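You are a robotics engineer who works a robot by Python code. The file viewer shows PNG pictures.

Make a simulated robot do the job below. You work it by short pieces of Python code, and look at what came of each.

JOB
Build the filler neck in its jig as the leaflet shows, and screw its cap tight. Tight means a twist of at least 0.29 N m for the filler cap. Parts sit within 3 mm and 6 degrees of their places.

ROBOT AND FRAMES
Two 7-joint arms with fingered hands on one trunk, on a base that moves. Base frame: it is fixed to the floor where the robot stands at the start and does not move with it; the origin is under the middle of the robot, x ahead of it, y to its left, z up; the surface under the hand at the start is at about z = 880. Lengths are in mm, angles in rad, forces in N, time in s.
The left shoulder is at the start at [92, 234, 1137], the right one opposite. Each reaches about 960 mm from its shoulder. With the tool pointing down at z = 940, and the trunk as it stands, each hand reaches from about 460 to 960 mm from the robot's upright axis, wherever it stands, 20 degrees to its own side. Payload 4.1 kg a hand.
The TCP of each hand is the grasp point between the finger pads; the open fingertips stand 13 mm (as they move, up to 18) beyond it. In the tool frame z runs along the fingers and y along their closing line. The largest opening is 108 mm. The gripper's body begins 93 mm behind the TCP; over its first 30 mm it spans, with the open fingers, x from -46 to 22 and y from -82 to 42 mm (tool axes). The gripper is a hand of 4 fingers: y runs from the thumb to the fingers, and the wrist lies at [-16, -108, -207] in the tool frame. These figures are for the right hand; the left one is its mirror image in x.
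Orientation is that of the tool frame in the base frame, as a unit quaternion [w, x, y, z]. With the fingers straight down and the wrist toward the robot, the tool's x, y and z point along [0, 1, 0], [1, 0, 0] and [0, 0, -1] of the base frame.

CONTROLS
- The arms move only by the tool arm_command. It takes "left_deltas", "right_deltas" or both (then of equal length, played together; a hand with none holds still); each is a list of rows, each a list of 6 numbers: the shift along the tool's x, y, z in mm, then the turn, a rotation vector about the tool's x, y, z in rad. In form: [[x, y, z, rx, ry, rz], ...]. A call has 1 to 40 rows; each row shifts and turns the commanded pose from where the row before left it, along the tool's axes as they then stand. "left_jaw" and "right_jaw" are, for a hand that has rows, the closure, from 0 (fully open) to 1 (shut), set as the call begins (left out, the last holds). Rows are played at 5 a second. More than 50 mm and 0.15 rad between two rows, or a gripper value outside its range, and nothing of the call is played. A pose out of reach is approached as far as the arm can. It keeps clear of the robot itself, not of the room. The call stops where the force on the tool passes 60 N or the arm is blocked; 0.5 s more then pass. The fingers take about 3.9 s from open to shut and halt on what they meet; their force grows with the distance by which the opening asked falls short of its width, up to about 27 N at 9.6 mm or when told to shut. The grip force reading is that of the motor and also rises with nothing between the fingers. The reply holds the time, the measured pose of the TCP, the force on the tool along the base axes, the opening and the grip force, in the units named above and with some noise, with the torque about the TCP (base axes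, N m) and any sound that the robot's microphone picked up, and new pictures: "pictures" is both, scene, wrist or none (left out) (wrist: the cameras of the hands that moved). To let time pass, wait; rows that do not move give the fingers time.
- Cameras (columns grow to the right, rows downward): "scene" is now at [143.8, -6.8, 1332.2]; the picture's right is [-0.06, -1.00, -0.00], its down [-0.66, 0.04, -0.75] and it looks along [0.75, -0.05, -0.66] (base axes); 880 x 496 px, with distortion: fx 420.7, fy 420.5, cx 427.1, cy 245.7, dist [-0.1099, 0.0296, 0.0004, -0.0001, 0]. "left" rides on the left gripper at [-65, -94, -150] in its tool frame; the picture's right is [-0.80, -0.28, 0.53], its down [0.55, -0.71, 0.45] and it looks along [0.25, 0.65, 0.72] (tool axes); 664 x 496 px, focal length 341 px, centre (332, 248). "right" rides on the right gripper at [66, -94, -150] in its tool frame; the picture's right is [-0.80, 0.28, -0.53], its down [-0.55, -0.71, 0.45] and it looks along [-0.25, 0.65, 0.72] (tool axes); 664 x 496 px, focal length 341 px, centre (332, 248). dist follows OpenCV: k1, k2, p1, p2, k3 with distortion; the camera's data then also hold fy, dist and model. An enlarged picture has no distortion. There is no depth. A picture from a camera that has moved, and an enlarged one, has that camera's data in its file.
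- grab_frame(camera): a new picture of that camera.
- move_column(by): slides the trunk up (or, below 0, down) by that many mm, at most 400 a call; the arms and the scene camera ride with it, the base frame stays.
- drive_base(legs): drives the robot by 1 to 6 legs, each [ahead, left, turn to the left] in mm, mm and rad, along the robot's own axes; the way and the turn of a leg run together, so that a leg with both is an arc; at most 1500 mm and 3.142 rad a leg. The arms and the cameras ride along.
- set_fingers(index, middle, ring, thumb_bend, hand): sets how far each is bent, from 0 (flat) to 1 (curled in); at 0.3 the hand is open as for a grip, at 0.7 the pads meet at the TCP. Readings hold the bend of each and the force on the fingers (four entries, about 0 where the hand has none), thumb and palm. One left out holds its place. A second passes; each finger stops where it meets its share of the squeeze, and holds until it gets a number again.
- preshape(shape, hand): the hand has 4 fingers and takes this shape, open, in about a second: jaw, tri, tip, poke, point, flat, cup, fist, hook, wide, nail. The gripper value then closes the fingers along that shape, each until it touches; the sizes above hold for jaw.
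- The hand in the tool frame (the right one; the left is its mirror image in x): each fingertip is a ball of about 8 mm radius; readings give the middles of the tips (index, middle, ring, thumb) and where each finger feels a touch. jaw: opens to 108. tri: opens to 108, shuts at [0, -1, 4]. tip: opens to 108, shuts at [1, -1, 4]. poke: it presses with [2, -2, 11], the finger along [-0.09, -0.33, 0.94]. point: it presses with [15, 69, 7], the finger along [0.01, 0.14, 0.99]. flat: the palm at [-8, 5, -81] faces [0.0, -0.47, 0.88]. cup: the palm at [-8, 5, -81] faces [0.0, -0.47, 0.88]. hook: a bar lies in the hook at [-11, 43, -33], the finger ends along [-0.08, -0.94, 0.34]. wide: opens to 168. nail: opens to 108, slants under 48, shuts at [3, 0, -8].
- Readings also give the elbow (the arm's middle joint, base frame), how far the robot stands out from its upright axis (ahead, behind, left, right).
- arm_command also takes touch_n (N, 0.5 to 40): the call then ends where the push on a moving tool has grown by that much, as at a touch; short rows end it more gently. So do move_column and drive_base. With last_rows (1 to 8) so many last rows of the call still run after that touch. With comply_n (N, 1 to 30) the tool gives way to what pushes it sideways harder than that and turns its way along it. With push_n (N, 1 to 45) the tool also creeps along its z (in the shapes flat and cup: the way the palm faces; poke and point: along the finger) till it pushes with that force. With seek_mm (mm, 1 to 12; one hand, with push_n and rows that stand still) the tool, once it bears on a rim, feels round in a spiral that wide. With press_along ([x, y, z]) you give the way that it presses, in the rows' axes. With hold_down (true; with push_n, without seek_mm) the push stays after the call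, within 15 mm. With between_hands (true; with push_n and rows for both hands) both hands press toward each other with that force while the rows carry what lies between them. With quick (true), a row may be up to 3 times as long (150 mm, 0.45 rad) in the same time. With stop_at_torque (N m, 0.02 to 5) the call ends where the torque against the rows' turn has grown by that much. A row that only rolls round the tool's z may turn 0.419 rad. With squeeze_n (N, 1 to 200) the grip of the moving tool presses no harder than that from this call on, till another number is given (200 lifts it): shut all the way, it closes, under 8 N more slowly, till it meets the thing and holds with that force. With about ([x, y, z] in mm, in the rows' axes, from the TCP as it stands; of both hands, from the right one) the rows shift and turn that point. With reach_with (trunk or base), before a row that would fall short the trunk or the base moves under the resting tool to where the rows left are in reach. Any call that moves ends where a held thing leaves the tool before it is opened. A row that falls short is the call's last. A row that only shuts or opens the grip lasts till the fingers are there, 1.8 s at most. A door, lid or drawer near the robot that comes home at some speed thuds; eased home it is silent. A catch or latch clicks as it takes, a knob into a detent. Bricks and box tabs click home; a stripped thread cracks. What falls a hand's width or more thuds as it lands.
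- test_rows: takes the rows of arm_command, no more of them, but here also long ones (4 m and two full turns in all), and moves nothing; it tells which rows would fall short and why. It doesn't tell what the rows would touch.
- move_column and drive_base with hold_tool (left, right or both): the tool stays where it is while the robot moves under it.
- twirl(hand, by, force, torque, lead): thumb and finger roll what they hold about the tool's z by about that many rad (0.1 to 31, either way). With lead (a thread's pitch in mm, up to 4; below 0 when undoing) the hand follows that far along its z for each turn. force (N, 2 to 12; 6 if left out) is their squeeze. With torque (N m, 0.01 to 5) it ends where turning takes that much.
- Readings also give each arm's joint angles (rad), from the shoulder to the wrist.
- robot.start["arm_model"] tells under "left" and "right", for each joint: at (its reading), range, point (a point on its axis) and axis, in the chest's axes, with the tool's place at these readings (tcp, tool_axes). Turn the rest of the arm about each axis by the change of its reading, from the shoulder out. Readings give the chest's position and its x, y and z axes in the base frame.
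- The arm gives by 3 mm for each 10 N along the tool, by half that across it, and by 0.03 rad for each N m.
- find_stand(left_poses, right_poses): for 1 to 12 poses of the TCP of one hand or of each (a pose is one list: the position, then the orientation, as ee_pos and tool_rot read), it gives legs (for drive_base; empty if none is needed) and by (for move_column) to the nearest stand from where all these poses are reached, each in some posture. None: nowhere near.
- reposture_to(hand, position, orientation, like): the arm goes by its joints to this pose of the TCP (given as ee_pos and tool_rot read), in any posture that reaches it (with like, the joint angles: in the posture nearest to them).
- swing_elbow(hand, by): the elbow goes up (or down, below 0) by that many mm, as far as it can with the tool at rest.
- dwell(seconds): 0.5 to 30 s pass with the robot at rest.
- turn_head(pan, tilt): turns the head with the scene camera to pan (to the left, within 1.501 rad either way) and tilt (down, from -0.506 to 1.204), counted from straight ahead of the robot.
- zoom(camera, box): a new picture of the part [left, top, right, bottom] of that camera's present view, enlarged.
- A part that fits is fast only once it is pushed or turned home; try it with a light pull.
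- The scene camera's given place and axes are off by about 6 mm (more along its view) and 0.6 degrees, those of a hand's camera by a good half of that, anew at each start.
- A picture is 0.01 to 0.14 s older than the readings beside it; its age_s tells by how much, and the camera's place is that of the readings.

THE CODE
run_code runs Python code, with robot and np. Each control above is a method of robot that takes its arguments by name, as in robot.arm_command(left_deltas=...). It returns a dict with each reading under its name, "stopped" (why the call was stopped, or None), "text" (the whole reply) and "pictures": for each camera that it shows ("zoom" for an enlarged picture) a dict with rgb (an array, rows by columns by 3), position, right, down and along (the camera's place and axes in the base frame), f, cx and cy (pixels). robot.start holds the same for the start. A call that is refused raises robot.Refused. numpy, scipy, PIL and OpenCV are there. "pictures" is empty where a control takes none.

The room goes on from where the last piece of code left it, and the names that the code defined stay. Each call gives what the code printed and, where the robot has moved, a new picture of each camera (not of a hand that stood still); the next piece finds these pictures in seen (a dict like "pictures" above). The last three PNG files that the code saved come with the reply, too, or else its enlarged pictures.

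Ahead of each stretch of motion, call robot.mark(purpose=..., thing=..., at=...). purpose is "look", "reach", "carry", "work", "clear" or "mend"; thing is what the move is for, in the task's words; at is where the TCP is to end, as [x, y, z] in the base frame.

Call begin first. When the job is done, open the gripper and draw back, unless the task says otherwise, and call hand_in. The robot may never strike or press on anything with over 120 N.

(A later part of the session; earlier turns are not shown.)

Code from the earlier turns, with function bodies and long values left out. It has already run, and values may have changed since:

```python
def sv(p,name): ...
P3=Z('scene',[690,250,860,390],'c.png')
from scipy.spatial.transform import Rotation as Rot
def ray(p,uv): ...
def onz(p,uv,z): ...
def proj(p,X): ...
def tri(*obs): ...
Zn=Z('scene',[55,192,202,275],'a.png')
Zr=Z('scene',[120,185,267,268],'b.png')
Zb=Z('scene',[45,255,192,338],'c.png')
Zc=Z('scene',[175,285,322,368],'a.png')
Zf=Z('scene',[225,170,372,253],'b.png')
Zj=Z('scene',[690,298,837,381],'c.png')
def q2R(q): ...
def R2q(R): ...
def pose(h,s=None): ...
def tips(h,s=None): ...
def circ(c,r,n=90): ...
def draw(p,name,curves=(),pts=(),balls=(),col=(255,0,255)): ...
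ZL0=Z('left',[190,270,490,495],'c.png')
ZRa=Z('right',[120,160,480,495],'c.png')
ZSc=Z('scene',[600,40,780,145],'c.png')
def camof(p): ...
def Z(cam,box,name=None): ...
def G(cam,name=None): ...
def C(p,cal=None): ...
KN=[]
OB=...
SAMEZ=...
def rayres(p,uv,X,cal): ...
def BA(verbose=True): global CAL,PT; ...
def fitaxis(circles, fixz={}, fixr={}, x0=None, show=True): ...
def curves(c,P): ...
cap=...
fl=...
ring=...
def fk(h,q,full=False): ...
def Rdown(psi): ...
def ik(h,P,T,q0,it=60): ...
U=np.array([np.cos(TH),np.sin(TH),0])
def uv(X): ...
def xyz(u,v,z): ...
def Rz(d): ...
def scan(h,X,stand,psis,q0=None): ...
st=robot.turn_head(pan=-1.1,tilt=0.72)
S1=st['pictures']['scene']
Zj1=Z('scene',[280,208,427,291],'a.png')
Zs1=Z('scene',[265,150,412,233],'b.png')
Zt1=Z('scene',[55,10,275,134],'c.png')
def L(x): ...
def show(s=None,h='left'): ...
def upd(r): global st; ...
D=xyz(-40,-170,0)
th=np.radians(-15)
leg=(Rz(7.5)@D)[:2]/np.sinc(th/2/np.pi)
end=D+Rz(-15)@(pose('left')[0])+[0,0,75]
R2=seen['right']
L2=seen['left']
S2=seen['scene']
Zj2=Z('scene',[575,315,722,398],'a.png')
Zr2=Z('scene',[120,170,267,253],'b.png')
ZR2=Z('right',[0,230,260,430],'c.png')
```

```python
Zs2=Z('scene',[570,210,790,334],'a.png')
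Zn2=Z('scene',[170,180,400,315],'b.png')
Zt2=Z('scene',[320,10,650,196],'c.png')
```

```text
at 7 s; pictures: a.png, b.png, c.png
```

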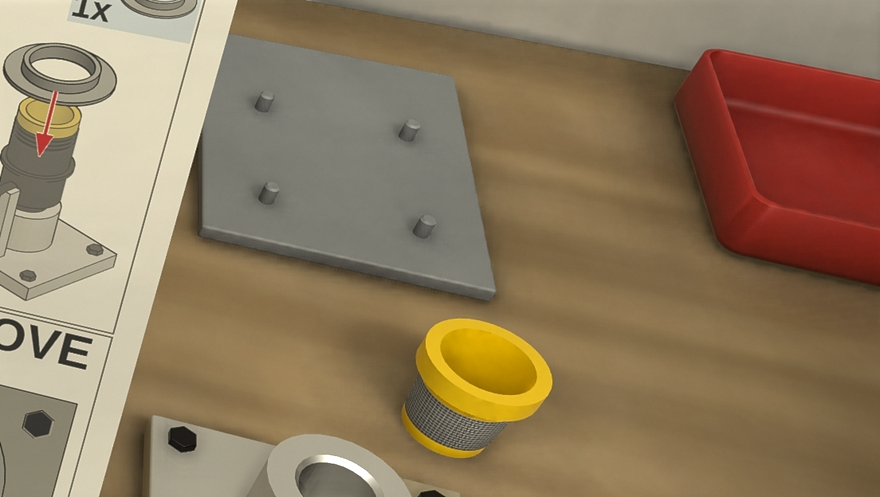

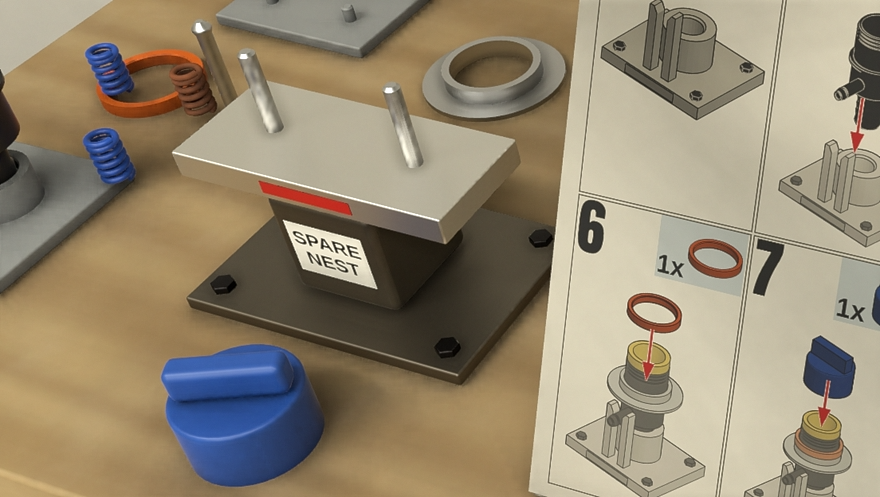

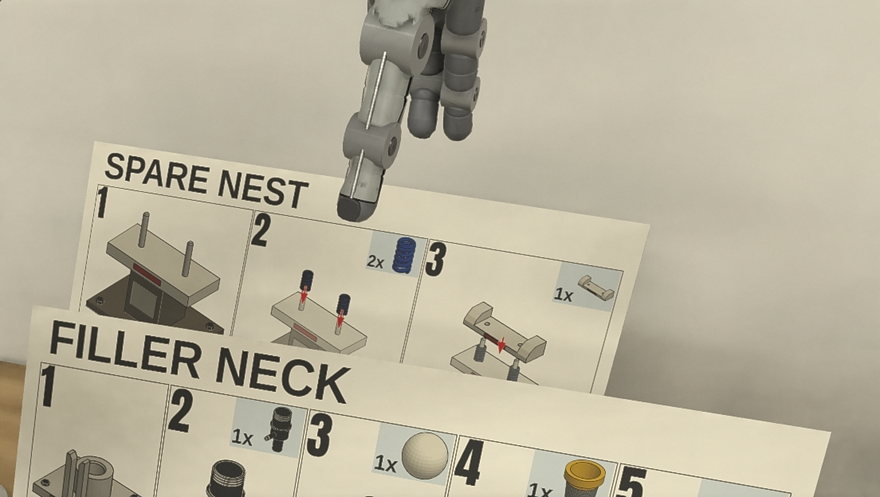

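```python
def add(n,*o): OB.setdefault(n,[]).extend(o)
add('l2TL',(Zt2,(94,142)));add('l2in',(Zt2,(98,185)));add('l2pin1',(Zt2,(146,214)));add('l2pin2',(Zt2,(190,243)));add('l1TL',(Zt2,(33,306)))
add('l2TR',(Zt2,(650,225)),(Zt1,(91,289)),(L2,(402.5,124.5)));add('l2inTR',(Zt2,(623,271)),(Zt1,(114,380)))
add('l1TR',(Zt2,(832,432)),(Zt1,(685,378)),(ZSc,(751,421)))
add('nestFL',(Zn2,(173,153)));add('nestFR',(Zn2,(440,222)));add('nestBR',(Zn2,(516,139)));add('pinRtop',(Zn2,(391,86)))
add('boltFL',(Zn2,(222,282)));add('boltFR',(Zn2,(447,345)))
add('tray2pin',(Zr2,(820,87)),(Zr,(750,38)))
add('tray2pin3',(Zr2,(700,58)),(Zr,(590,18)))
add('pinLtop',(Zr2,(664,154)),(Zr,(671,117)));add('pin3top',(Zr2,(595,109)),(Zr,(519,79)))
OB['tray3c']=[(Zs1,(346,210)),(Zs2,(495,292)),(ZR2,(415,122)),(ZRa,(381,491))]
add('t3p1',(Zs1,(210,189)),(Zs2,(428,220)),(ZR2,(402,58)))
add('t3p2',(Zs1,(76,105)),(Zs2,(412,125)))
add('jbFL',(Zj,(208,321)),(Zj1,(356,409)),(Zj2,(244,290)))
add('jbFR',(Zj,(661,388)),(Zj1,(641,212)),(Zj2,(662,408)),(ZR2,(26,448)))
add('jbBR',(Zj2,(628,158)),(ZR2,(163,293)))
add('jFL',(Zj,(164,363)),(Zj1,(353,468)),(Zj2,(193,323)))
add('jFR',(Zj,(729,450)),(Zj1,(701,222)),(Zj2,(712,471)),(ZR2,(31,486)))
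add('jp1a',(Zj,(357,360)),(Zj1,(469,351)),(Zj2,(379,345)))
add('jp2a',(Zj,(462,376)),(Zj1,(534,306)),(Zj2,(476,372)))
add('jp1t',(Zj,(522,196)),(Zj1,(438,154)),(Zj2,(476,196)))
add('jp2t',(Zj,(681,218)),(Zj1,(535,93)),(Zj2,(621,234)))
add('l3foot',(Zs1,(748,306)),(ZR2,(359,359)),(P3,(690,259)),(S2,(744.5,353.5)))
add('sp1top',(Zr,(299,157)),(Zr2,(445,155)));add('sp2top',(Zr,(477,180)),(Zr2,(572,185)));add('sp3top',(Zr,(337,318)),(Zr2,(442,287)));add('sp4top',(Zb,(450,77)),(Zr2,(170,382)))
SAMEZ+=[('jbFL','jbFR'),('jbFR','jbBR'),('jFL','jFR'),('jp1a','jp2a'),('jp1t','jp2t'),('l1TL','l1TR'),('t3p1','t3p2'),('tray2pin','tray2pin3')]
BA()
X=onz(C(ZR2),(445,342),1145);print('leaf3 TL',uv(X),'TR',uv(onz(C(R2),(515,391),1145)),'BL',uv(onz(C(S2),(838,487),882)))
```

```text
scene [-0.68  3.44  3.31 -3.69  5.62  3.86] +- [0.66 0.7  0.42 0.9  1.07 0.59]
left [ 1.33 -0.21 -2.27 -1.27  1.   -5.13] +- [0.99 1.06 1.12 2.31 2.32 2.06]
right [0.34 3.49 6.42 1.58 2.68 1.33] +- [1.17 1.23 1.4  2.73 2.49 1.61]
l2TL [ 885.88   58.28 1144.96] +- [2.01 0.74 0.84] [0.3, 0.1, 0.2]
l2in [ 869.15   54.89 1118.59] +- [1.77 0.71 0.86] [0.1, 0.0, 0.2]
l2pin1 [ 846.01   14.04 1106.14] +- [2.   0.67 1.07] [0.2, 0.2, 0.2]
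l2pin2 [ 825.36  -22.07 1093.06] +- [1.79 0.65 1.05] [0.4, 0.3, 0.2]
l1TL [ 601.97   29.79 1144.52] +- [1.13 0.58 0.83] [0.2, 0.1, 0.3]
l2BL [748.01 108.16 883.14] +- [1.89 0.71 1.84] [0.4, 0.4]
l2inBL [748.09  97.89 889.78] +- [1.85 0.67 1.8 ] [0.1, 0.1]
nestFL [582.22 262.89 963.65] +- [1.35 0.91 1.2 ] [0.0, 0.2, 0.2]
nestFR [544.15 118.78 963.69] +- [1.17 0.65 1.18] [0.2, 0.1, 0.5]
nestBR [605.29 102.91 963.78] +- [1.27 0.64 1.18] [0.5, 0.4, 0.4]
pinRtop [ 583.5   144.43 1008.56] +- [1.28 0.7  1.22] [0.1, 0.0, 0.1]
boltFL [570.54 258.18 890.15] +- [1.4  0.95 1.45] [0.2, 0.1, 0.3]
boltFR [536.77 130.28 890.16] +- [1.24 0.7  1.45] [0.2, 0.2, 0.0]
baseBR [626.17  92.49 886.53] +- [1.46 0.65 1.73] [0.2, 0.2]
tray2pin [811.31 288.57 896.05] +- [2.31 1.12 1.68] [0.6, 0.6, 0.1, 0.2]
tray2pin2 [872.58 270.91 895.97] +- [2.51 1.07 1.7 ] [0.8, 0.5]
l2TR [ 750.14 -338.15 1144.92] +- [1.32 0.79 0.82] [0.1, 0.1, 0.2, 0.4, 0.3]
l2inTR [ 738.52 -324.78 1118.6 ] +- [1.36 0.79 0.84] [0.2, 0.1, 0.3, 0.1]
tray3c [ 573.6  -588.41  887.05] +- [1.02 1.03 1.21] [0.1, 0.4, 0.5, 1.2]
l1TR [ 500.26 -377.99 1144.53] +- [1.28 1.04 0.84] [0.1, 0.3, 0.2]
tray2pin3 [828.3  346.66 896.05] +- [2.62 1.46 1.71] [0.2, 0.2]
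pinLtop [ 603.91  221.65 1008.92] +- [4.94 2.9  3.54] [0.0, 0.0]
pin3top [690.76 301.42 963.74] +- [6.19 3.91 4.24] [0.1, 0.1]
t3p1 [ 608.17 -566.67  897.49] +- [1.12 1.   1.23] [0.3, 0.5, 0.7]
t3p2 [ 680.78 -585.79  897.51] +- [1.6  1.36 1.26] [0.4, 0.3]
jbFL [ 394.86 -397.02  895.82] +- [0.76 0.84 1.11] [0.1, 0.1, 0.1]
jbFR [ 370.61 -489.79  895.82] +- [0.68 0.9  1.08] [0.0, 0.2, 0.5, 0.5]
jbBR [ 444.1  -509.15  895.84] +- [0.85 0.89 1.11] [0.2, 0.2]
jFL [ 387.18 -383.8   891.38] +- [0.75 0.83 1.13] [0.3, 0.2, 0.2]
jFR [ 357.14 -497.8   891.39] +- [0.66 0.91 1.1 ] [0.1, 0.2, 0.3, 0.5]
jp1a [ 384.22 -428.55  892.22] +- [1.03 1.23 1.6 ] [0.3, 0.4, 0.3]
jp2a [ 378.58 -450.01  892.21] +- [1.02 1.28 1.6 ] [0.2, 0.1, 0.1]
jp1t [ 384.27 -428.41  956.55] +- [1.03 1.22 1.4 ] [0.1, 0.2, 0.1]
jp2t [ 376.54 -457.84  956.55] +- [1.01 1.31 1.4 ] [0.1, 0.1, 0.0]
l3foot [ 433.6  -605.53  884.21] +- [0.79 1.08 1.15] [0.6, 0.4, 0.7, 1.8]
sp1top [728.9  396.84 913.14] +- [7.62 5.65 5.49] [0.1, 0.1]
sp2top [712.03 338.11 914.34] +- [6.66 4.44 4.93] [0.1, 0.1]
sp3top [648.34 353.94 915.15] +- [6.7  5.18 5.51] [0.2, 0.2]
sp4top [599.54 426.92 907.48] +- [7.98 7.96 7.31] [0.2, 0.2]
known [1.6, 0.6, 1.5, 1.2, 0.4, 0.2, 0.1, 1.7]
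leaf3 TL [ 536.25 -489.63 1145.  ] TR [ 695.15 -876.97 1145.  ] BL [ 402.85 -553.75  882.  ]
at 7 s; pictures: none, as the robot has not moved
```

```python
from scipy.interpolate import PchipInterpolator
from scipy.spatial.transform import Slerp
def psi_of(R): return np.degrees(np.arctan2(R[1,1],R[0,1]))
def plan(h,way,step=42,rstep=0.12,n=None,start=None,ease=True):
    p0,R0_=start or pose(h)
    P=[np.array(p0,float)]+[np.array(w[0],float) for w in way]
    Rs=[R0_]+[Rdown(w[1]) if np.isscalar(w[1]) else w[1] for w in way]
    seg=[max(np.linalg.norm(P[i+1]-P[i])/step,np.linalg.norm(Rot.from_matrix(Rs[i].T@Rs[i+1]).as_rotvec())/rstep,1e-3) for i in range(len(way))]
    s=np.r_[0,np.cumsum(seg)]
    fp=PchipInterpolator(s,np.array(P));fr=Slerp(s,Rot.from_matrix(Rs))
    N=n or int(np.ceil(s[-1]*1.03))+(2 if ease and s[-1]>2 else 0)
    while True:
        w=np.ones(N)
        if ease and N>=5: w[[0,-1]]=.35;w[[1,-2]]=.7
        ss=np.clip(np.r_[0,np.cumsum(w)]/w.sum()*s[-1],0,s[-1])
        ps=fp(ss);rs=fr(ss).as_matrix()
        rows=np.array([np.r_[rs[i].T@(ps[i+1]-ps[i]),Rot.from_matrix(rs[i].T@rs[i+1]).as_rotvec()] for i in range(N)])
        if n or (np.linalg.norm(rows[:,:3],axis=1).max()<49.5 and np.linalg.norm(rows[:,3:],axis=1).max()<0.149): break
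        N+=1
    plan.path=ps
    return [L(r) for r in rows]
def go(h,way,step=42,rstep=0.12,n=None,jaw=None,quiet=False,ease=True,**kw):
    rows=plan(h,way,step,rstep,n,ease=ease)
    if jaw is not None: kw[h+'_jaw']=float(jaw)
    upd(robot.arm_command(**{h+'_deltas':rows},**kw))
    if not quiet: show(h=h)
    return st
def test(h,way,**k):
    rows=plan(h,way,**k);r=robot.test_rows(**{h+'_deltas':rows});print(len(rows),'rows:',r['text']);return r
JIGOBS={
 'b':[(Zj,[(229,170),(236,200),(265,238),(300,263),(335,279)]),(Zj1,[(297,265),(320,292),(360,306),(410,306)]),(Zj2,[(331,190),(338,222),(360,253),(392,276)])],
 'to':[(Zj,[(297,85),(305,60),(345,46),(400,52),(460,76),(510,110),(545,150),(553,175),(308,125),(340,165),(390,196),(430,208)]),
       (Zj1,[(275,155),(295,113),(340,88),(395,80),(445,90),(475,113),(290,190),(330,208),(380,210)]),
       (Zj2,[(373,108),(385,76),(440,57),(500,70),(555,103),(588,145),(385,152),(415,189),(520,229)])],
 'ti':[(Zj1,[(315,152),(335,118),(385,104),(425,114),(330,177),(370,184)]),(Zj2,[(416,122),(428,97),(460,88),(510,102),(545,135),(551,162),(535,187),(510,193),(430,157)])]}
jig=fitaxis(JIGOBS,fixz={'b':892})
NECKOBS={
 'hb':[(Zn,[(617,392),(610,415),(580,439),(540,455),(500,460),(470,454)]),(Zr2,[(355,368),(345,391),(310,410),(265,419),(240,414)])],
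 'ht':[(Zn,[(427,383),(440,403),(480,412),(520,405),(560,384),(587,347),(575,323),(550,316)])],
 'topi':[(Zn,[(245,135),(256,149),(290,154),(340,146),(390,125),(420,101),(430,82),(418,66),(385,61),(330,70),(280,94),(255,116)])],
 'topo':[(Zn,[(232,140),(240,118),(280,85),(330,64),(385,55),(425,61),(446,80)]),(Zr2,[(200,83),(220,88),(230,100)]),(ZL0,[(46,478),(52,450),(66,430),(85,421)])],
 'bodyb':[(Zn,[(385,356),(420,363),(470,356),(520,334),(556,302),(566,278)]),(Zr2,[(170,324),(200,332),(250,323),(295,301),(318,272)])],
 'collart':[(Zn,[(289,245),(300,270),(340,281),(400,274),(460,250),(510,213),(528,182),(515,161)])]}
neck=fitaxis(NECKOBS,fixz={'hb':887})
neck=fitaxis(NECKOBS,x0=neck[0])
way=[(xyz(575,260,1225),-28),(xyz(520,490,1150),-44),([*neck[0],1060],-50)]
test('left',way)
Rr=Rot.from_rotvec(U*np.radians(35)).as_matrix()@Rdown(-15);print(uv(Rr[:,2]))
test('right',[(xyz(556,-620,1290),Rr)])
J=jig[0]
test('left',way+[([*neck[0],987],-50),([*neck[0],1060],-50),(xyz(540,420,1230),-38),(xyz(600,250,1300),-25),(xyz(620,0,1305),-15),(xyz(570,-260,1300),3),([*J,1250],11.5),([*J,990],11.5)],n=38)
```

```text
axis [ 424.55 -454.71] {'b': (892.0, 51.6), 'to': (924.7, 52.3), 'ti': (925.2, 31.9)} rms 0.47
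axis [625.23 407.13] {'hb': (887.0, 40.0), 'ht': (906.2, 40.3), 'topi': (996.8, 39.9), 'topo': (996.4, 47.0), 'bodyb': (929.3, 48.2), 'collart': (961.7, 55.4)} rms 0.43
axis [625.27 407.17] {'hb': (886.9, 39.9), 'ht': (906.2, 40.3), 'topi': (996.7, 39.9), 'topo': (996.4, 47.0), 'bodyb': (929.3, 48.2), 'collart': (961.7, 55.4)} rms 0.43
18 rows: every row is in reach
left fingertips at the last pose, as now bent (base frame): [[658.0, 356.0, 1057.0], [672.0, 368.0, 1057.0], [687.0, 379.0, 1061.0], [592.0, 459.0, 1059.0]]
[ 0.    0.57 -0.82]
8 rows: every row is in reach
right fingertips at the last pose, as now bent (base frame): [[438.0, -747.0, 1294.0], [435.0, -763.0, 1283.0], [431.0, -779.0, 1276.0], [317.0, -730.0, 1286.0]]
38 rows: every row is in reach
left fingertips at the last pose, as now bent (base frame): [[485.0, -450.0, 986.0], [482.0, -432.0, 986.0], [479.0, -414.0, 990.0], [363.0, -459.0, 988.0]]
at 7 s; pictures: scene
```

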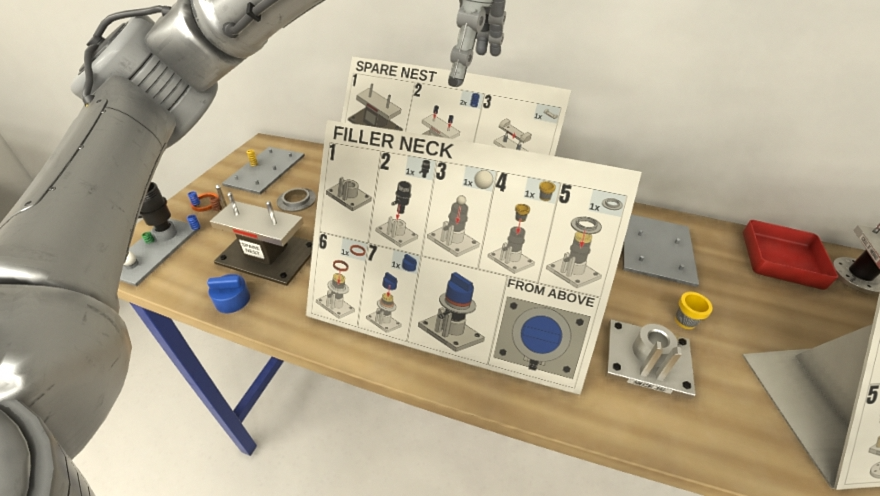

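```python
robot.mark(purpose='reach',thing='filler neck',at=L([*neck[0],1050]))
upd(robot.preshape(shape='tri',hand='left'));show()
way=[(xyz(575,260,1225),-28),(xyz(520,490,1150),-44),([*neck[0],1050],-50)]
rl=plan('left',way);rr=plan('right',[(xyz(556,-620,1290),Rr)],n=len(rl))
upd(robot.arm_command(left_deltas=rl,right_deltas=rr,left_jaw=0.3));show();show(h='right')
```

```text
stopped: None | t 8.0 | pos [ 562.2 -174.6 1244.6] uv [ 588.17  -24.68 1244.6 ] psi -14.8 z-axis [-0.001, 0.002, -1.0]
  F [0.3, -0.5, -0.3] M [0.0, 0.03, 0.0] w 105.3 gf 0.0 ff [0.0, 0.0, 0.0, 0.0, 0.0, 0.0] bend [0.3, 0.3, 0.93, 0.31]
  tips [[-10.3, 61.3, 3.8], [10.5, 61.4, 3.9], [27.1, -7.9, -57.2], [7.0, -60.8, 1.2]] q [1.468, 0.906, -0.707, 2.012, 1.227, -1.894, 1.237] elbow uv [ 378.11  259.16 1261.7 ]
stopped: None | t 13.0 | pos [ 626.3  408.4 1050.2] uv [ 500.71  555.27 1050.2 ] psi -50.0 z-axis [-0.001, -0.004, -1.0]
  F [-0.5, 0.8, 0.0] M [0.0, 0.01, 0.02] w 75.9 gf 0.1 ff [0.1, 0.0, 0.0, 0.0, 0.0, 0.0] bend [0.42, 0.42, 0.95, 0.42]
  tips [[-9.3, 44.8, 3.6], [9.9, 45.2, 3.4], [26.6, -7.6, -59.3], [5.3, -45.8, 3.1]] q [0.592, 1.573, -0.347, 1.079, 2.033, -1.389, -0.934] elbow uv [ 134.55  440.7  1224.9 ]
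   left joints allow a turn about the tool's z of : [0.349, -3.665]
   right joints allow a turn about the tool's z of : [1.92, -0.175]
stopped: None | t 13.0 | pos [ 377.3 -740.9 1292.8] uv [ 554.58 -619.46 1292.8 ] psi -14.8 z-axis [0.148, 0.554, -0.819]
  F [-0.5, 0.0, 0.0] M [0.0, 0.0, 0.0] w 107.8 gf 0.1 ff [0.0, 0.1, 0.1, 0.0, 0.1, 0.0] bend [0.3, 0.3, 0.3, 0.3]
  tips [[9.0, 60.7, 3.8], [-9.0, 62.1, 4.4], [-27.7, 61.7, -0.4], [-7.1, -60.1, 1.9]] q [0.922, 1.48, -0.225, 1.234, -1.23, 1.485, -2.852] elbow uv [ 185.79 -759.24 1240.8 ]
   left joints allow a turn about the tool's z of : [0.349, -3.665]
   right joints allow a turn about the tool's z of : [1.92, -0.175]
at 13 s; pictures: scene, right, left
```

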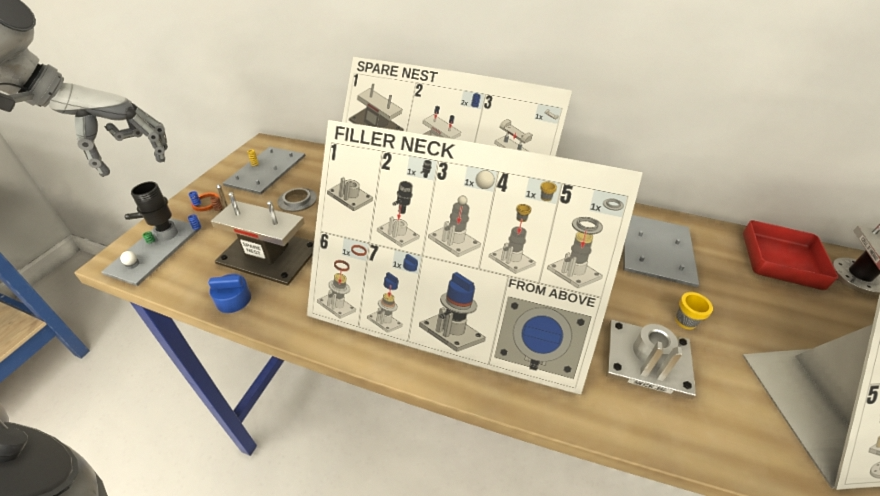

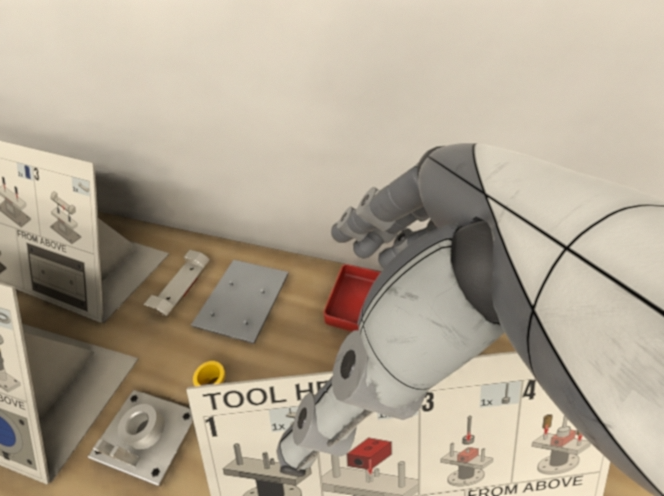

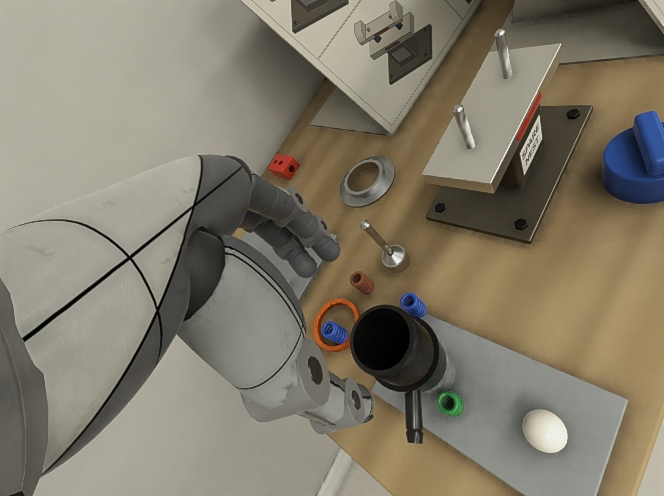

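```python
for c in seen: seen[c]['cam']=c
L3=seen['left'];R3=seen['right'];st3=st
ZL3a=Z('left',[295,290,505,447],'a.png')
ZL3b=Z('left',[295,255,430,356],'b.png')
ZL3c=Z('left',[400,15,664,250],'c.png')
```

```text
at 13 s; pictures: a.png, b.png, c.png
```

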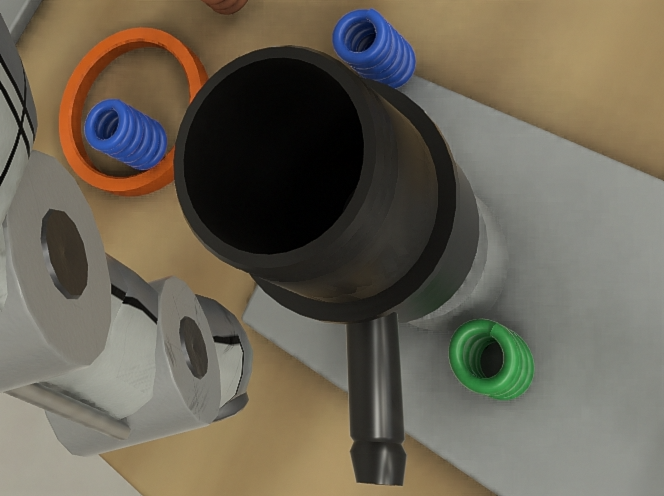

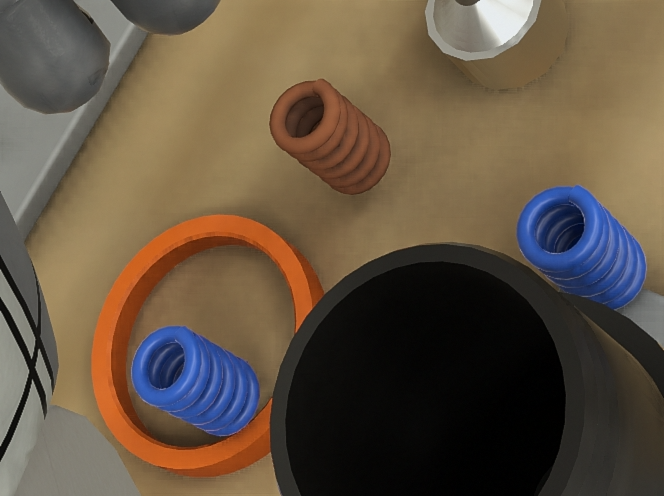

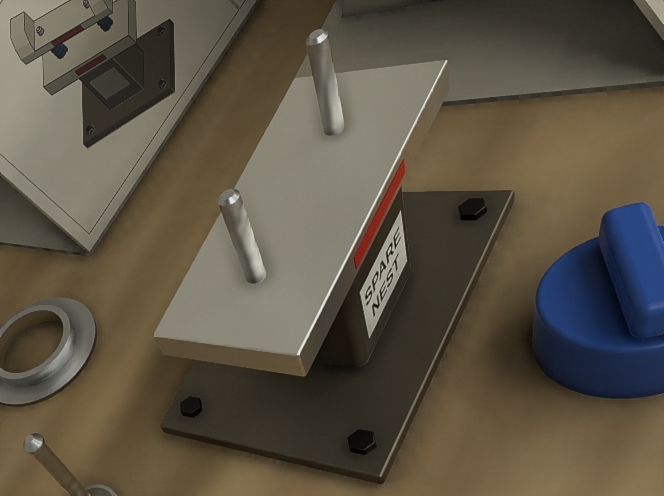

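```python
ZL3d=Z('left',[480,375,640,495],'a.png')
Zn3=Z('scene',[55,130,235,280],None);draw(C(Zn3),'b.png',curves(*neck),balls=[(t,8) for t in tips('left')])
ZL3e=Z('left',[260,140,430,290],None);draw(C(ZL3e),'c.png',balls=[(t,8) for t in tips('left')])
```

```text
at 13 s; pictures: a.png, b.png, c.png
```

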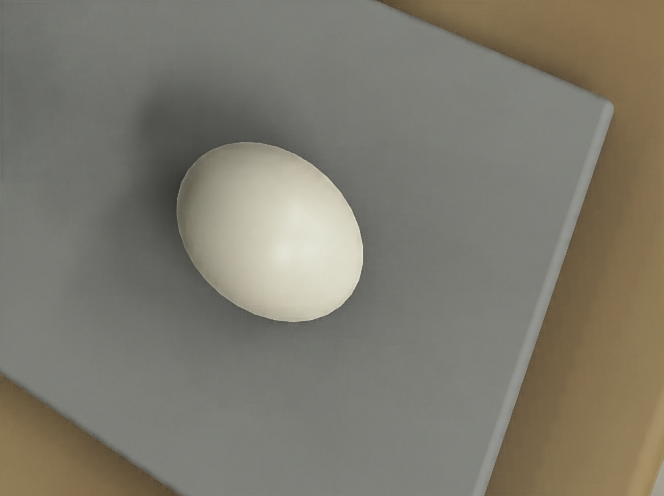

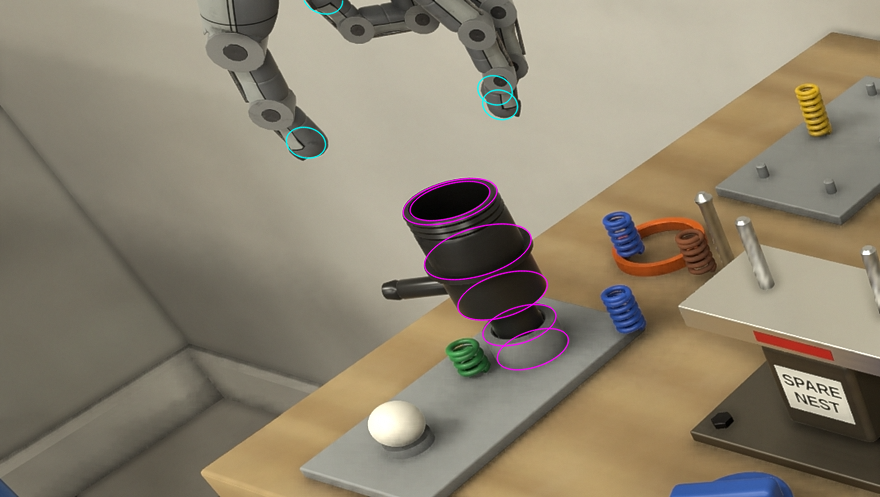

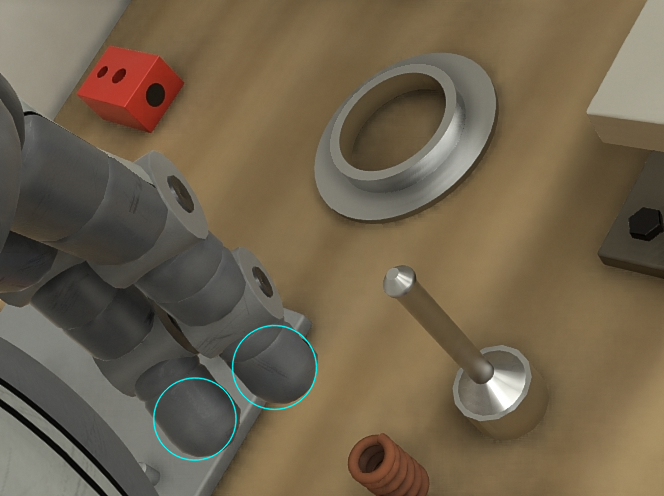

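```python
add('nestFL',(ZL3c,(300,356)));add('nestFR',(ZL3c,(446,60)));add('pinRtop',(ZL3c,(317,34)));add('pinLtop',(ZL3c,(228,196)));add('boltFL',(ZL3c,(360,440)));add('boltFR',(ZL3c,(472,206)))
add('pin3top',(ZL3c,(32,441)),(ZL3e,(395,279)));add('sp1top',(ZL3b,(165,366)));add('sp2top',(ZL3b,(303,115)));add('sp3top',(ZL3b,(557,229)));add('sp4top',(ZL3a,(479,353)))
add('l2inBL',(ZL3c,(87,237)))
add('tray1c',(ZL3d,(610,105)),(Zb,(422,434)))
def ballray(p,uvs):
    ds=np.array([ray(p,uv)[1] for uv in uvs]);a=np.linalg.lstsq(ds,np.ones(len(ds)),rcond=None)[0];ca=1/np.linalg.norm(a)
    return tuple(proj(p,p['position']+a*ca*300)[0]),np.sqrt(1-ca**2)
b1=ballray(Zb,[(263,262),(335,208),(395,255),(325,309),(285,224),(378,222),(372,293),(279,294)])
b2=ballray(ZL3d,[(177,210),(247,141),(363,252),(293,322),(196,160),(335,183),(345,302),(207,283)])
add('ball',(Zb,b1[0]),(ZL3d,b2[0]))
t3=tips('left')
KN+=[(ZL3e,(275,364),t3[0],1.0),(ZL3e,(195,417),t3[1],1.0)]
BA()
print('ball d',2*b2[1]*np.linalg.norm(PT['ball']-C(ZL3d)['position']))
NECKOBS['topo'].append((ZL3a,[(174,165),(190,100),(230,60),(285,46),(340,62),(372,110),(375,165),(355,225),(310,262),(260,270),(210,250),(183,212)]))
NECKOBS['topi'].append((ZL3a,[(184,165),(200,105),(240,68),(285,58),(335,77),(361,120),(360,180),(330,230),(265,254),(215,235)]))
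neck=fitaxis(NECKOBS,x0=neck[0])
draw(C(ZL3a),'a.png',curves(*neck))
def plane(p,a,b):
    o,d1=ray(C(p),a);o,d2=ray(C(p),b);n=np.cross(d1,d2);return o,n/np.linalg.norm(n)
o1,n1=plane(Zn,(228,315),(325,298));o2,n2=plane(ZL3a,(372.5,330),(377,435))
d=np.cross(n1,n2);d*=np.sign(d[1])/np.linalg.norm(d);print('spout dir',d,np.degrees(np.arctan2(d[1],d[0])))
d=np.cross([0,0,1],n2);d*=np.sign(d[1]);print(np.degrees(np.arctan2(d[1],d[0])))
X=tri((C(Zn),(228,315)),(C(ZL3a),(377.5,441)));print(X,np.degrees(np.arctan2(*(X[0][:2]-neck[0])[::-1])))
RINGOBS={
 'b':[(Zr,[(296,250),(320,270),(355,276),(400,271),(445,256),(468,243)]),(Zr2,[(460,249),(495,254),(540,247)])],
 'to':[(Zr,[(288,222),(300,246),(345,257),(400,249),(450,229),(345,163),(385,149),(425,143),(465,147),(485,158)]),(ZL3b,[(91,365),(105,300),(150,240),(220,214),(275,231),(305,275),(102,425),(140,463)])],
 'ti':[(Zr,[(310,238),(350,249),(400,241),(445,221),(352,170),(390,156),(430,151),(462,157)]),(ZL3b,[(108,365),(120,305),(160,254),(220,234),(270,255),(295,310),(120,420),(175,449),(225,438)])]}
ring=fitaxis(RINGOBS,x0=ring[0])
draw(C(ZL3b),'b.png',curves(*ring))
FLOBS={
 'o':[(Zf,[(305,235),(318,200),(370,160),(470,137),(540,146),(583,195),(565,240),(500,282),(430,296),(330,274)]),(ZL0,[(382,95),(445,30),(502,88),(438,154),(400,49),(487,49),(484,133),(397,137)]),(ZL3e,[(314,172),(330,209),(370,220),(430,199),(480,150),(496,100),(482,64),(445,52),(400,61)])],
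 'ti':[(Zf,[(356,205),(380,168),(455,144),(505,156),(520,180),(495,217),(420,238)]),(ZL0,[(400,88),(435,50),(469,85),(434,122)]),(ZL3e,[(339,143),(370,172),(425,147),(446,102),(415,72),(362,96)])],
 'to':[(Zf,[(342,205),(536,180),(500,227),(425,249)]),(ZL0,[(393,88),(436,42),(477,85),(433,130)]),(ZL3e,[(329,147),(366,181),(432,152),(456,98),(418,63)])]}
fl=fitaxis(FLOBS,x0=fl[0]);draw(C(ZL3e),'c.png',curves(*fl))
CAPOBS={'b':[(Zc,[(591,270),(580,315),(540,362),(480,396),(420,409),(375,403),(345,385)]),(Zn2,[(324,425),(305,460),(265,481),(230,486),(200,477)]),(ZL3c,[(533,345),(548,376),(585,394),(625,398),(660,392)])],
 't':[(Zc,[(278,255),(290,295),(330,322),(380,325),(440,309),(500,272),(545,220),(555,180),(540,143),(500,119),(460,113),(400,123),(350,147)]),(ZL3c,[(536,295),(555,260),(595,238)])]}
cap=fitaxis(CAPOBS,x0=cap[0])
jig=fitaxis(JIGOBS,fixz={'b':PT['jp1a'][2]})
```

```text
scene [-0.74  3.89  3.44 -3.24  5.44  3.47] +- [0.58 0.64 0.39 0.85 0.76 0.4 ]
left [ 0.62 -0.02 -2.78 -1.76  1.84 -6.96] +- [0.67 0.71 0.66 1.59 1.89 1.13]
right [0.39 3.28 6.54 1.64 2.44 1.15] +- [1.11 1.2  1.39 2.69 2.47 1.59]
l2TL [ 887.13   58.85 1144.57] +- [1.79 0.47 0.79] [0.3, 0.2, 0.3]
l2in [ 870.15   55.4  1118.21] +- [1.59 0.46 0.81] [0.0, 0.2, 0.3]
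l2pin1 [ 846.92   14.43 1105.76] +- [1.8  0.44 1.02] [0.1, 0.3, 0.3]
l2pin2 [ 826.07  -21.78 1092.76] +- [1.56 0.46 0.99] [0.3, 0.1, 0.3]
l1TL [ 601.98   29.98 1144.27] +- [0.81 0.46 0.75] [0.2, 0.3, 0.3]
l2BL [747.81 108.32 883.07] +- [1.33 0.56 1.53] [0.4, 0.4]
l2inBL [748.64  98.22 888.82] +- [0.66 0.49 0.91] [0.3, 0.3, 0.2]
nestFL [581.59 263.06 963.46] +- [0.49 0.47 0.64] [0.3, 0.2, 0.2, 0.7]
nestFR [544.01 118.91 963.51] +- [0.48 0.44 0.63] [0.2, 0.2, 0.5, 0.4]
nestBR [605.04 103.05 963.61] +- [0.63 0.48 0.68] [0.5, 0.5, 0.5]
pinRtop [ 582.91  144.45 1008.71] +- [0.5  0.44 0.7 ] [0.2, 0.2, 0.1, 0.1]
boltFL [569.81 257.83 890.7 ] +- [0.48 0.47 0.67] [0.2, 0.1, 0.3, 0.3]
boltFR [536.11 130.05 890.71] +- [0.48 0.45 0.67] [0.2, 0.3, 0.1, 0.2]
baseBR [625.81  92.52 886.6 ] +- [0.9  0.53 1.35] [0.1, 0.1]
tray2pin [810.65 288.61 896.22] +- [1.41 0.84 1.19] [0.6, 0.6, 0.2, 0.2]
tray2pin2 [871.95 271.08 896.14] +- [1.51 0.84 1.21] [0.8, 0.5]
l2TR [ 750.93 -338.1  1144.53] +- [1.18 0.62 0.77] [0.3, 0.1, 0.2, 0.4, 0.4]
l2inTR [ 739.1  -324.69 1118.23] +- [1.3  0.65 0.8 ] [0.3, 0.1, 0.3, 0.2]
tray3c [ 573.87 -588.32  886.84] +- [0.97 0.97 1.19] [0.1, 0.4, 0.5, 1.3]
l1TR [ 500.35 -377.81 1144.28] +- [1.21 0.96 0.77] [0.1, 0.3, 0.3]
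tray2pin3 [827.63 346.63 896.22] +- [1.88 1.18 1.22] [0.2, 0.3]
pinLtop [ 603.54  221.87 1008.59] +- [0.6  0.52 0.71] [0.2, 0.2, 0.4]
pin3top [687.8  300.38 964.58] +- [0.61 0.47 0.76] [0.9, 0.6, 0.8, 0.7]
t3p1 [ 608.47 -566.56  897.24] +- [1.08 0.93 1.2 ] [0.3, 0.5, 0.7]
t3p2 [ 681.14 -585.69  897.26] +- [1.57 1.3  1.23] [0.3, 0.3]
jbFL [ 394.99 -396.91  895.57] +- [0.74 0.82 1.08] [0.1, 0.1, 0.1]
jbFR [ 370.79 -489.7   895.58] +- [0.64 0.88 1.06] [0.0, 0.3, 0.5, 0.6]
jbBR [ 444.32 -509.05  895.59] +- [0.83 0.85 1.09] [0.2, 0.2]
jFL [ 387.3  -383.69  891.14] +- [0.74 0.8  1.1 ] [0.3, 0.2, 0.2]
jFR [ 357.32 -497.71  891.15] +- [0.62 0.89 1.08] [0.1, 0.2, 0.3, 0.5]
jp1a [ 384.36 -428.44  891.99] +- [1.01 1.21 1.58] [0.3, 0.4, 0.3]
jp2a [ 378.72 -449.9   891.98] +- [0.99 1.27 1.58] [0.2, 0.1, 0.1]
jp1t [ 384.39 -428.29  956.31] +- [1.   1.21 1.38] [0.1, 0.1, 0.1]
jp2t [ 376.67 -457.73  956.3 ] +- [0.98 1.3  1.38] [0.1, 0.1, 0.0]
l3foot [ 433.85 -605.48  883.98] +- [0.73 1.04 1.13] [0.6, 0.4, 0.7, 1.8]
sp1top [727.2  395.96 913.95] +- [0.83 0.59 0.92] [0.1, 0.1, 0.1]
sp2top [711.41 337.92 914.61] +- [0.74 0.54 0.86] [0.3, 0.1, 0.2]
sp3top [648.92 354.7  914.32] +- [0.65 0.54 0.85] [0.2, 0.2, 0.1]
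sp4top [601.42 428.79 905.61] +- [0.68 0.66 0.94] [0.1, 0.5, 0.6]
tray1c [492.81 392.35 885.42] +- [0.57 0.6  1.01] [0.0, 0.0]
ball [536.34 427.26 904.22] +- [0.61 0.63 1.05] [0.1, 0.1]
known [1.4, 0.3, 1.2, 1.6, 0.3, 0.2, 0.4, 1.8, 0.4, 0.5]
ball d 26.008354921902736
axis [623.64 406.19] {'hb': (887.9, 39.8), 'ht': (907.1, 40.2), 'topi': (997.3, 40.3), 'topo': (997.1, 46.9), 'bodyb': (930.1, 48.0), 'collart': (962.4, 55.3)} rms 0.47
spout dir [-0.29  0.96  0.04] 106.96602922962306
106.1222040494949
(array([608.29, 454.11, 943.07]), [0.6721555442092567, 0.6721555442092904]) 107.75724074020793
axis [740.52 384.21] {'b': (880.2, 59.8), 'to': (887.4, 59.1), 'ti': (887.2, 50.0)} rms 0.35
axis [766.17 183.68] {'o': (882.8, 84.1), 'ti': (891.4, 49.1), 'to': (891.2, 58.8)} rms 0.55
axis [481.71 203.42] {'b': (879.5, 58.8), 't': (910.7, 58.1)} rms 0.41
axis [ 424.61 -454.5 ] {'b': (892.0, 51.7), 'to': (924.5, 52.3), 'ti': (925.0, 31.9)} rms 0.46
at 13 s; pictures: a.png, b.png, c.png
```

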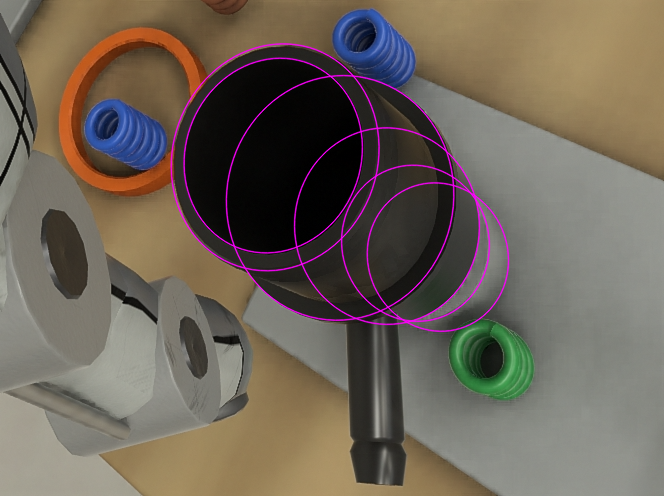

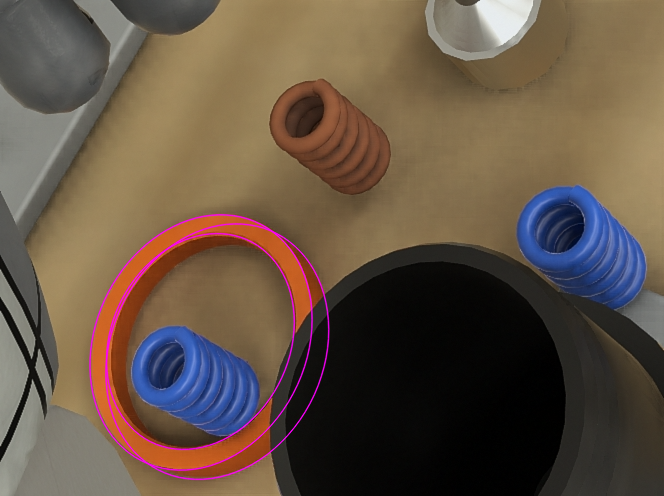

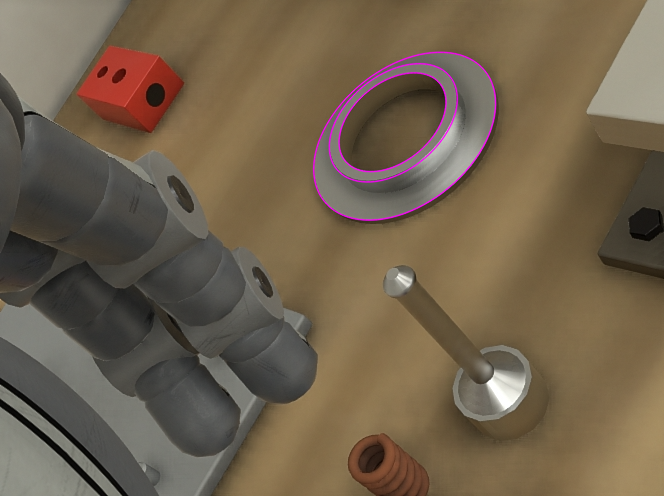

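```python
g=np.r_[neck[0],983]-Rdown(-50)@[0.8,0,0]
robot.mark(purpose='reach',thing='filler neck',at=L(g))
go('left',[(g,-50)],step=20,jaw=0.42)
zero=[[0.]*6]
upd(robot.arm_command(left_deltas=zero*3,left_jaw=1.0,squeeze_n=16));show()
```

```text
stopped: None | t 15.4 | pos [622.  407.  984.4] uv [496.92 552.82 984.4 ] psi -50.1 z-axis [-0.002, 0.006, -1.0]
  F [-0.5, 0.3, 0.2] M [-0.03, 0.02, -0.01] w 61.7 gf 0.1 ff [0.0, 0.1, 0.0, 0.0, 0.1, 0.0] bend [0.47, 0.47, 0.95, 0.47]
  tips [[-8.9, 39.1, 4.1], [10.3, 39.0, 3.8], [27.8, -8.4, -60.0], [3.6, -39.0, 3.0]] q [0.456, 1.541, -0.353, 1.131, 2.058, -1.257, -0.979] elbow uv [ 123.03  445.51 1203.4 ]
   left joints allow a turn about the tool's z of : [0.524, -3.665]
stopped: None | t 17.5 | pos [621.9 407.2 984.1] uv [496.77 552.99 984.1 ] psi -50.1 z-axis [-0.002, 0.006, -1.0]
  F [0.6, 0.0, 0.1] M [0.02, -0.01, -0.03] w 39.3 gf 15.9 ff [7.5, 6.7, 0.1, 0.1, 14.9, 0.0] bend [0.56, 0.56, 1.0, 0.55]
  tips [[-10.1, 27.3, 3.7], [10.2, 26.9, 3.8], [27.2, -6.4, -67.9], [2.2, -29.4, 3.1]] q [0.456, 1.541, -0.353, 1.131, 2.058, -1.258, -0.979] elbow uv [ 123.03  445.51 1203.4 ]
   left_mean force : [-0.04, -0.01, 0.18]
   left_touch : [[-9.5, 21.9, 4.6], [8.0, 21.9, 3.9], None, [0.2, -23.7, 3.4]]
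   right_mean force : [0.03, 0.1, -0.08]
   left joints allow a turn about the tool's z of : [0.524, -3.665]
at 18 s; pictures: scene, left
```

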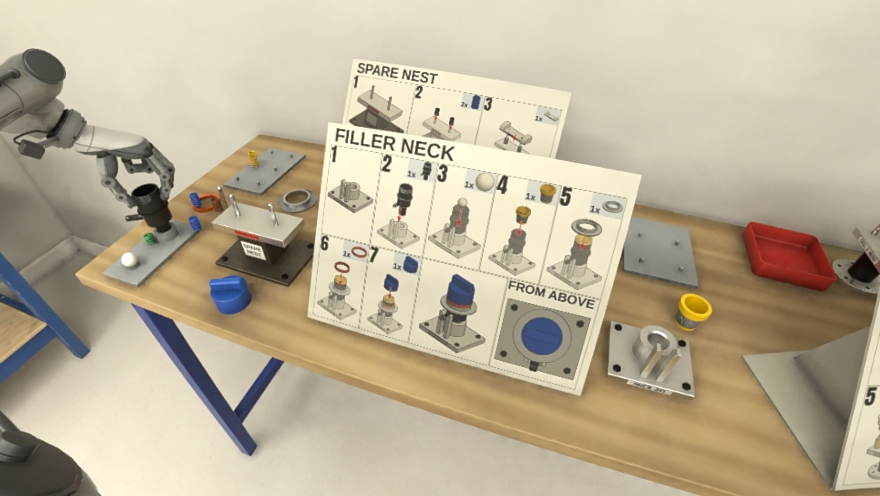

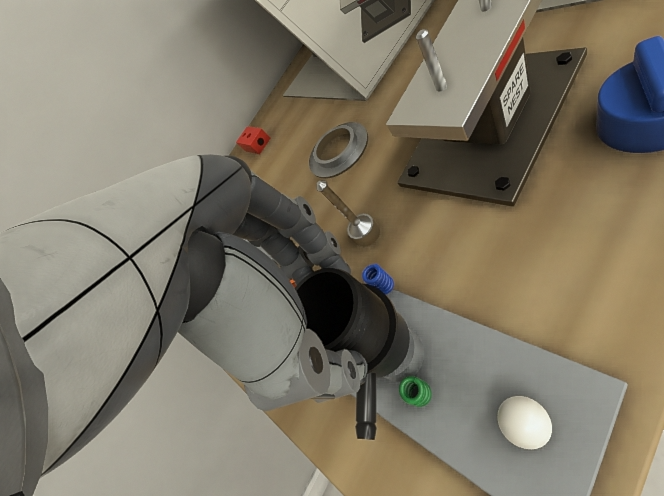

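```python
st4=st
Zn4=Z('scene',[80,165,227,248],None);draw(C(Zn4),'a.png',curves(*neck))
ZL4=Z('left',[250,255,500,445],None);draw(C(ZL4),'b.png',curves(*neck))
```

```text
at 18 s; pictures: a.png, b.png
```

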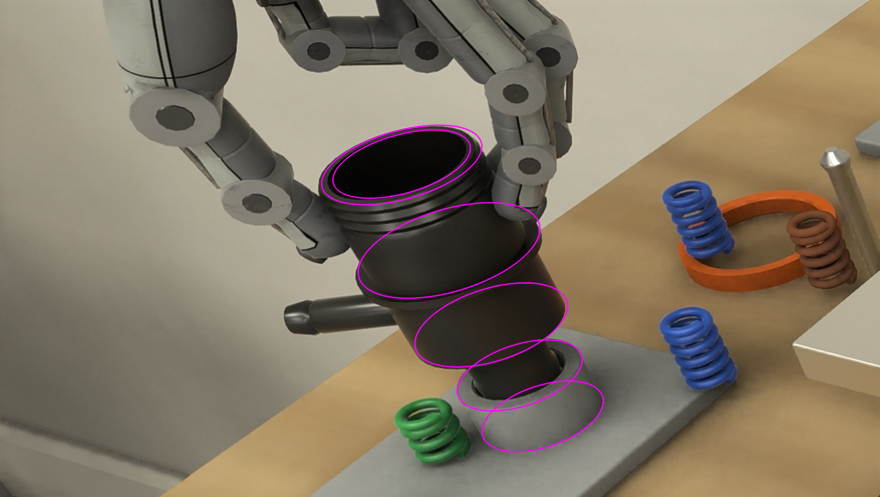

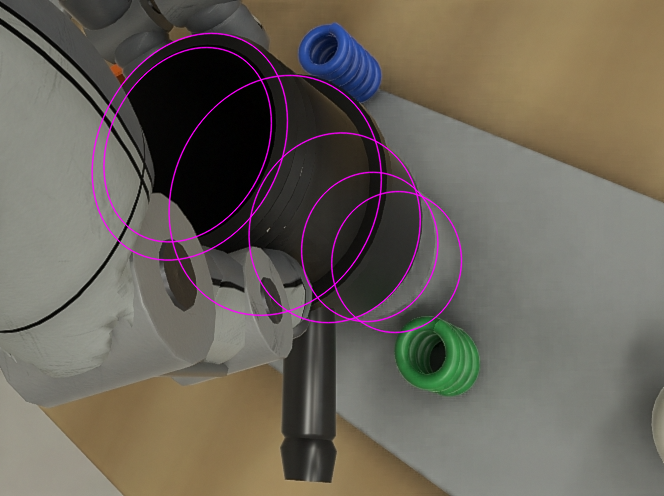

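```python
J=jig[0];p,R=pose('left')
PSI=8.7
robot.mark(purpose='carry',thing='filler neck',at=L([*J,1042]))
r1=plan('left',[(p+[0,0,8],R)],n=1)+plan('left',[(p+[0,0,12],R)],n=1)+plan('left',[(p+[0,0,16],R)],n=1)
way=[(p+[0,0,90],-49),(xyz(530,440,1225),-38),(xyz(600,250,1298),-25),(xyz(620,0,1303),-15),(xyz(565,-270,1298),2),([*J,1230],PSI),([*J,1042],PSI)]
rows=r1+plan('left',way,start=(p+[0,0,36],R),step=46)
print(len(rows),robot.test_rows(left_deltas=rows)['text'])
upd(robot.arm_command(left_deltas=rows));show()
```

```text
36 every row is in reach
left fingertips at the last pose, as now bent (base frame): [[453.0, -462.0, 1038.0], [450.0, -442.0, 1038.0], [414.0, -430.0, 1111.0], [396.0, -458.0, 1039.0]]
stopped: None | t 26.0 | pos [ 425.  -456.8 1043.3] uv [ 527.88 -332.62 1043.3 ] psi 8.4 z-axis [0.0, -0.003, -1.0]
  F [-0.1, -0.4, -0.8] M [-0.02, 0.03, 0.04] w 38.2 gf 16.0 ff [8.8, 7.2, 0.0, 0.0, 14.8, 0.0] bend [0.56, 0.57, 1.0, 0.55]
  tips [[-9.1, 27.1, 4.3], [10.3, 27.3, 4.8], [26.5, -4.9, -71.6], [2.2, -29.4, 3.1]] q [1.93, 0.257, -1.576, 1.761, 1.344, -1.607, 2.302] elbow uv [ 405.87  -21.5  1335.9 ]
   left_touch : [[-8.1, 22.0, 4.4], [8.0, 20.6, 4.3], None, [-0.1, -22.6, 2.5]]
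   left joints allow a turn about the tool's z of : [3.665, -1.047]
at 26 s; pictures: scene, left
```

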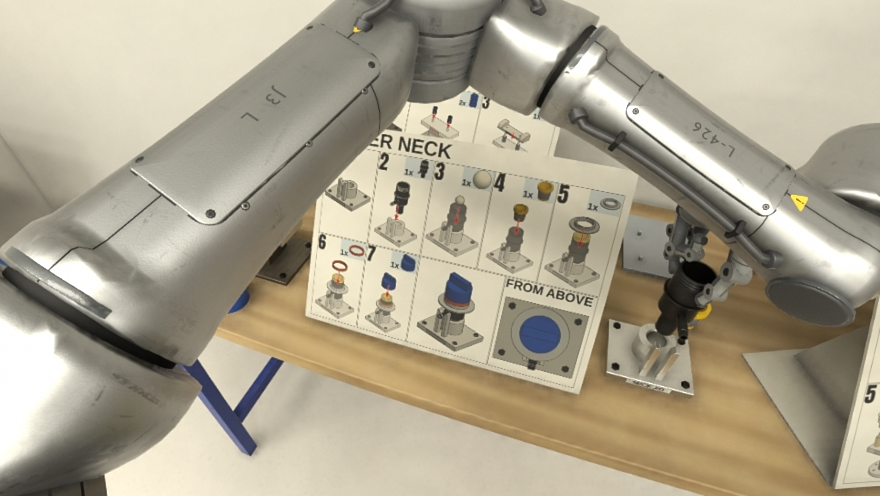

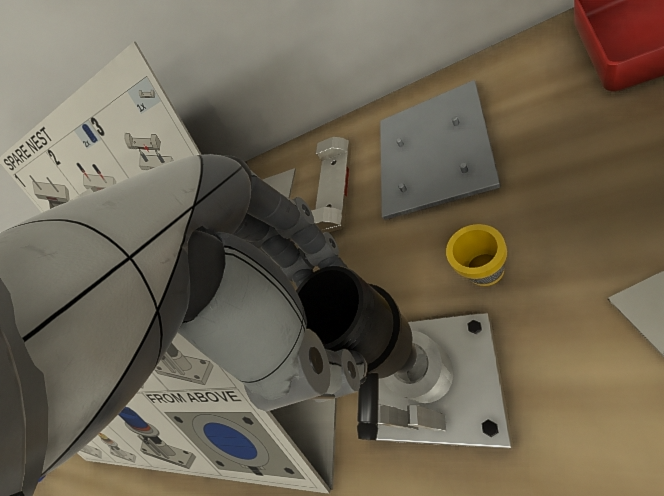

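```python
st5=st
Zj5=Z('scene',[570,255,790,380],'a.png')
ZL5=Z('left',[280,255,540,455],'b.png')
R5=G('right')
c=proj(C(R5),[*J,975])[0];print(c)
ZR5=Z('right',[max(0,c[0]-110),330,max(0,c[0]-110)+220,495],'c.png')
print(ZL5['position'],seen['left']['position'],Zj5['position'],seen['scene']['position'])
```

```text
[118.12 410.13]
[ 343.9 -534.9 1192.1] [ 343.9 -534.9 1192.1] [  58.5 -162.3 1408. ] [  58.5 -162.3 1408. ]
at 26 s; pictures: a.png, b.png, c.png
```

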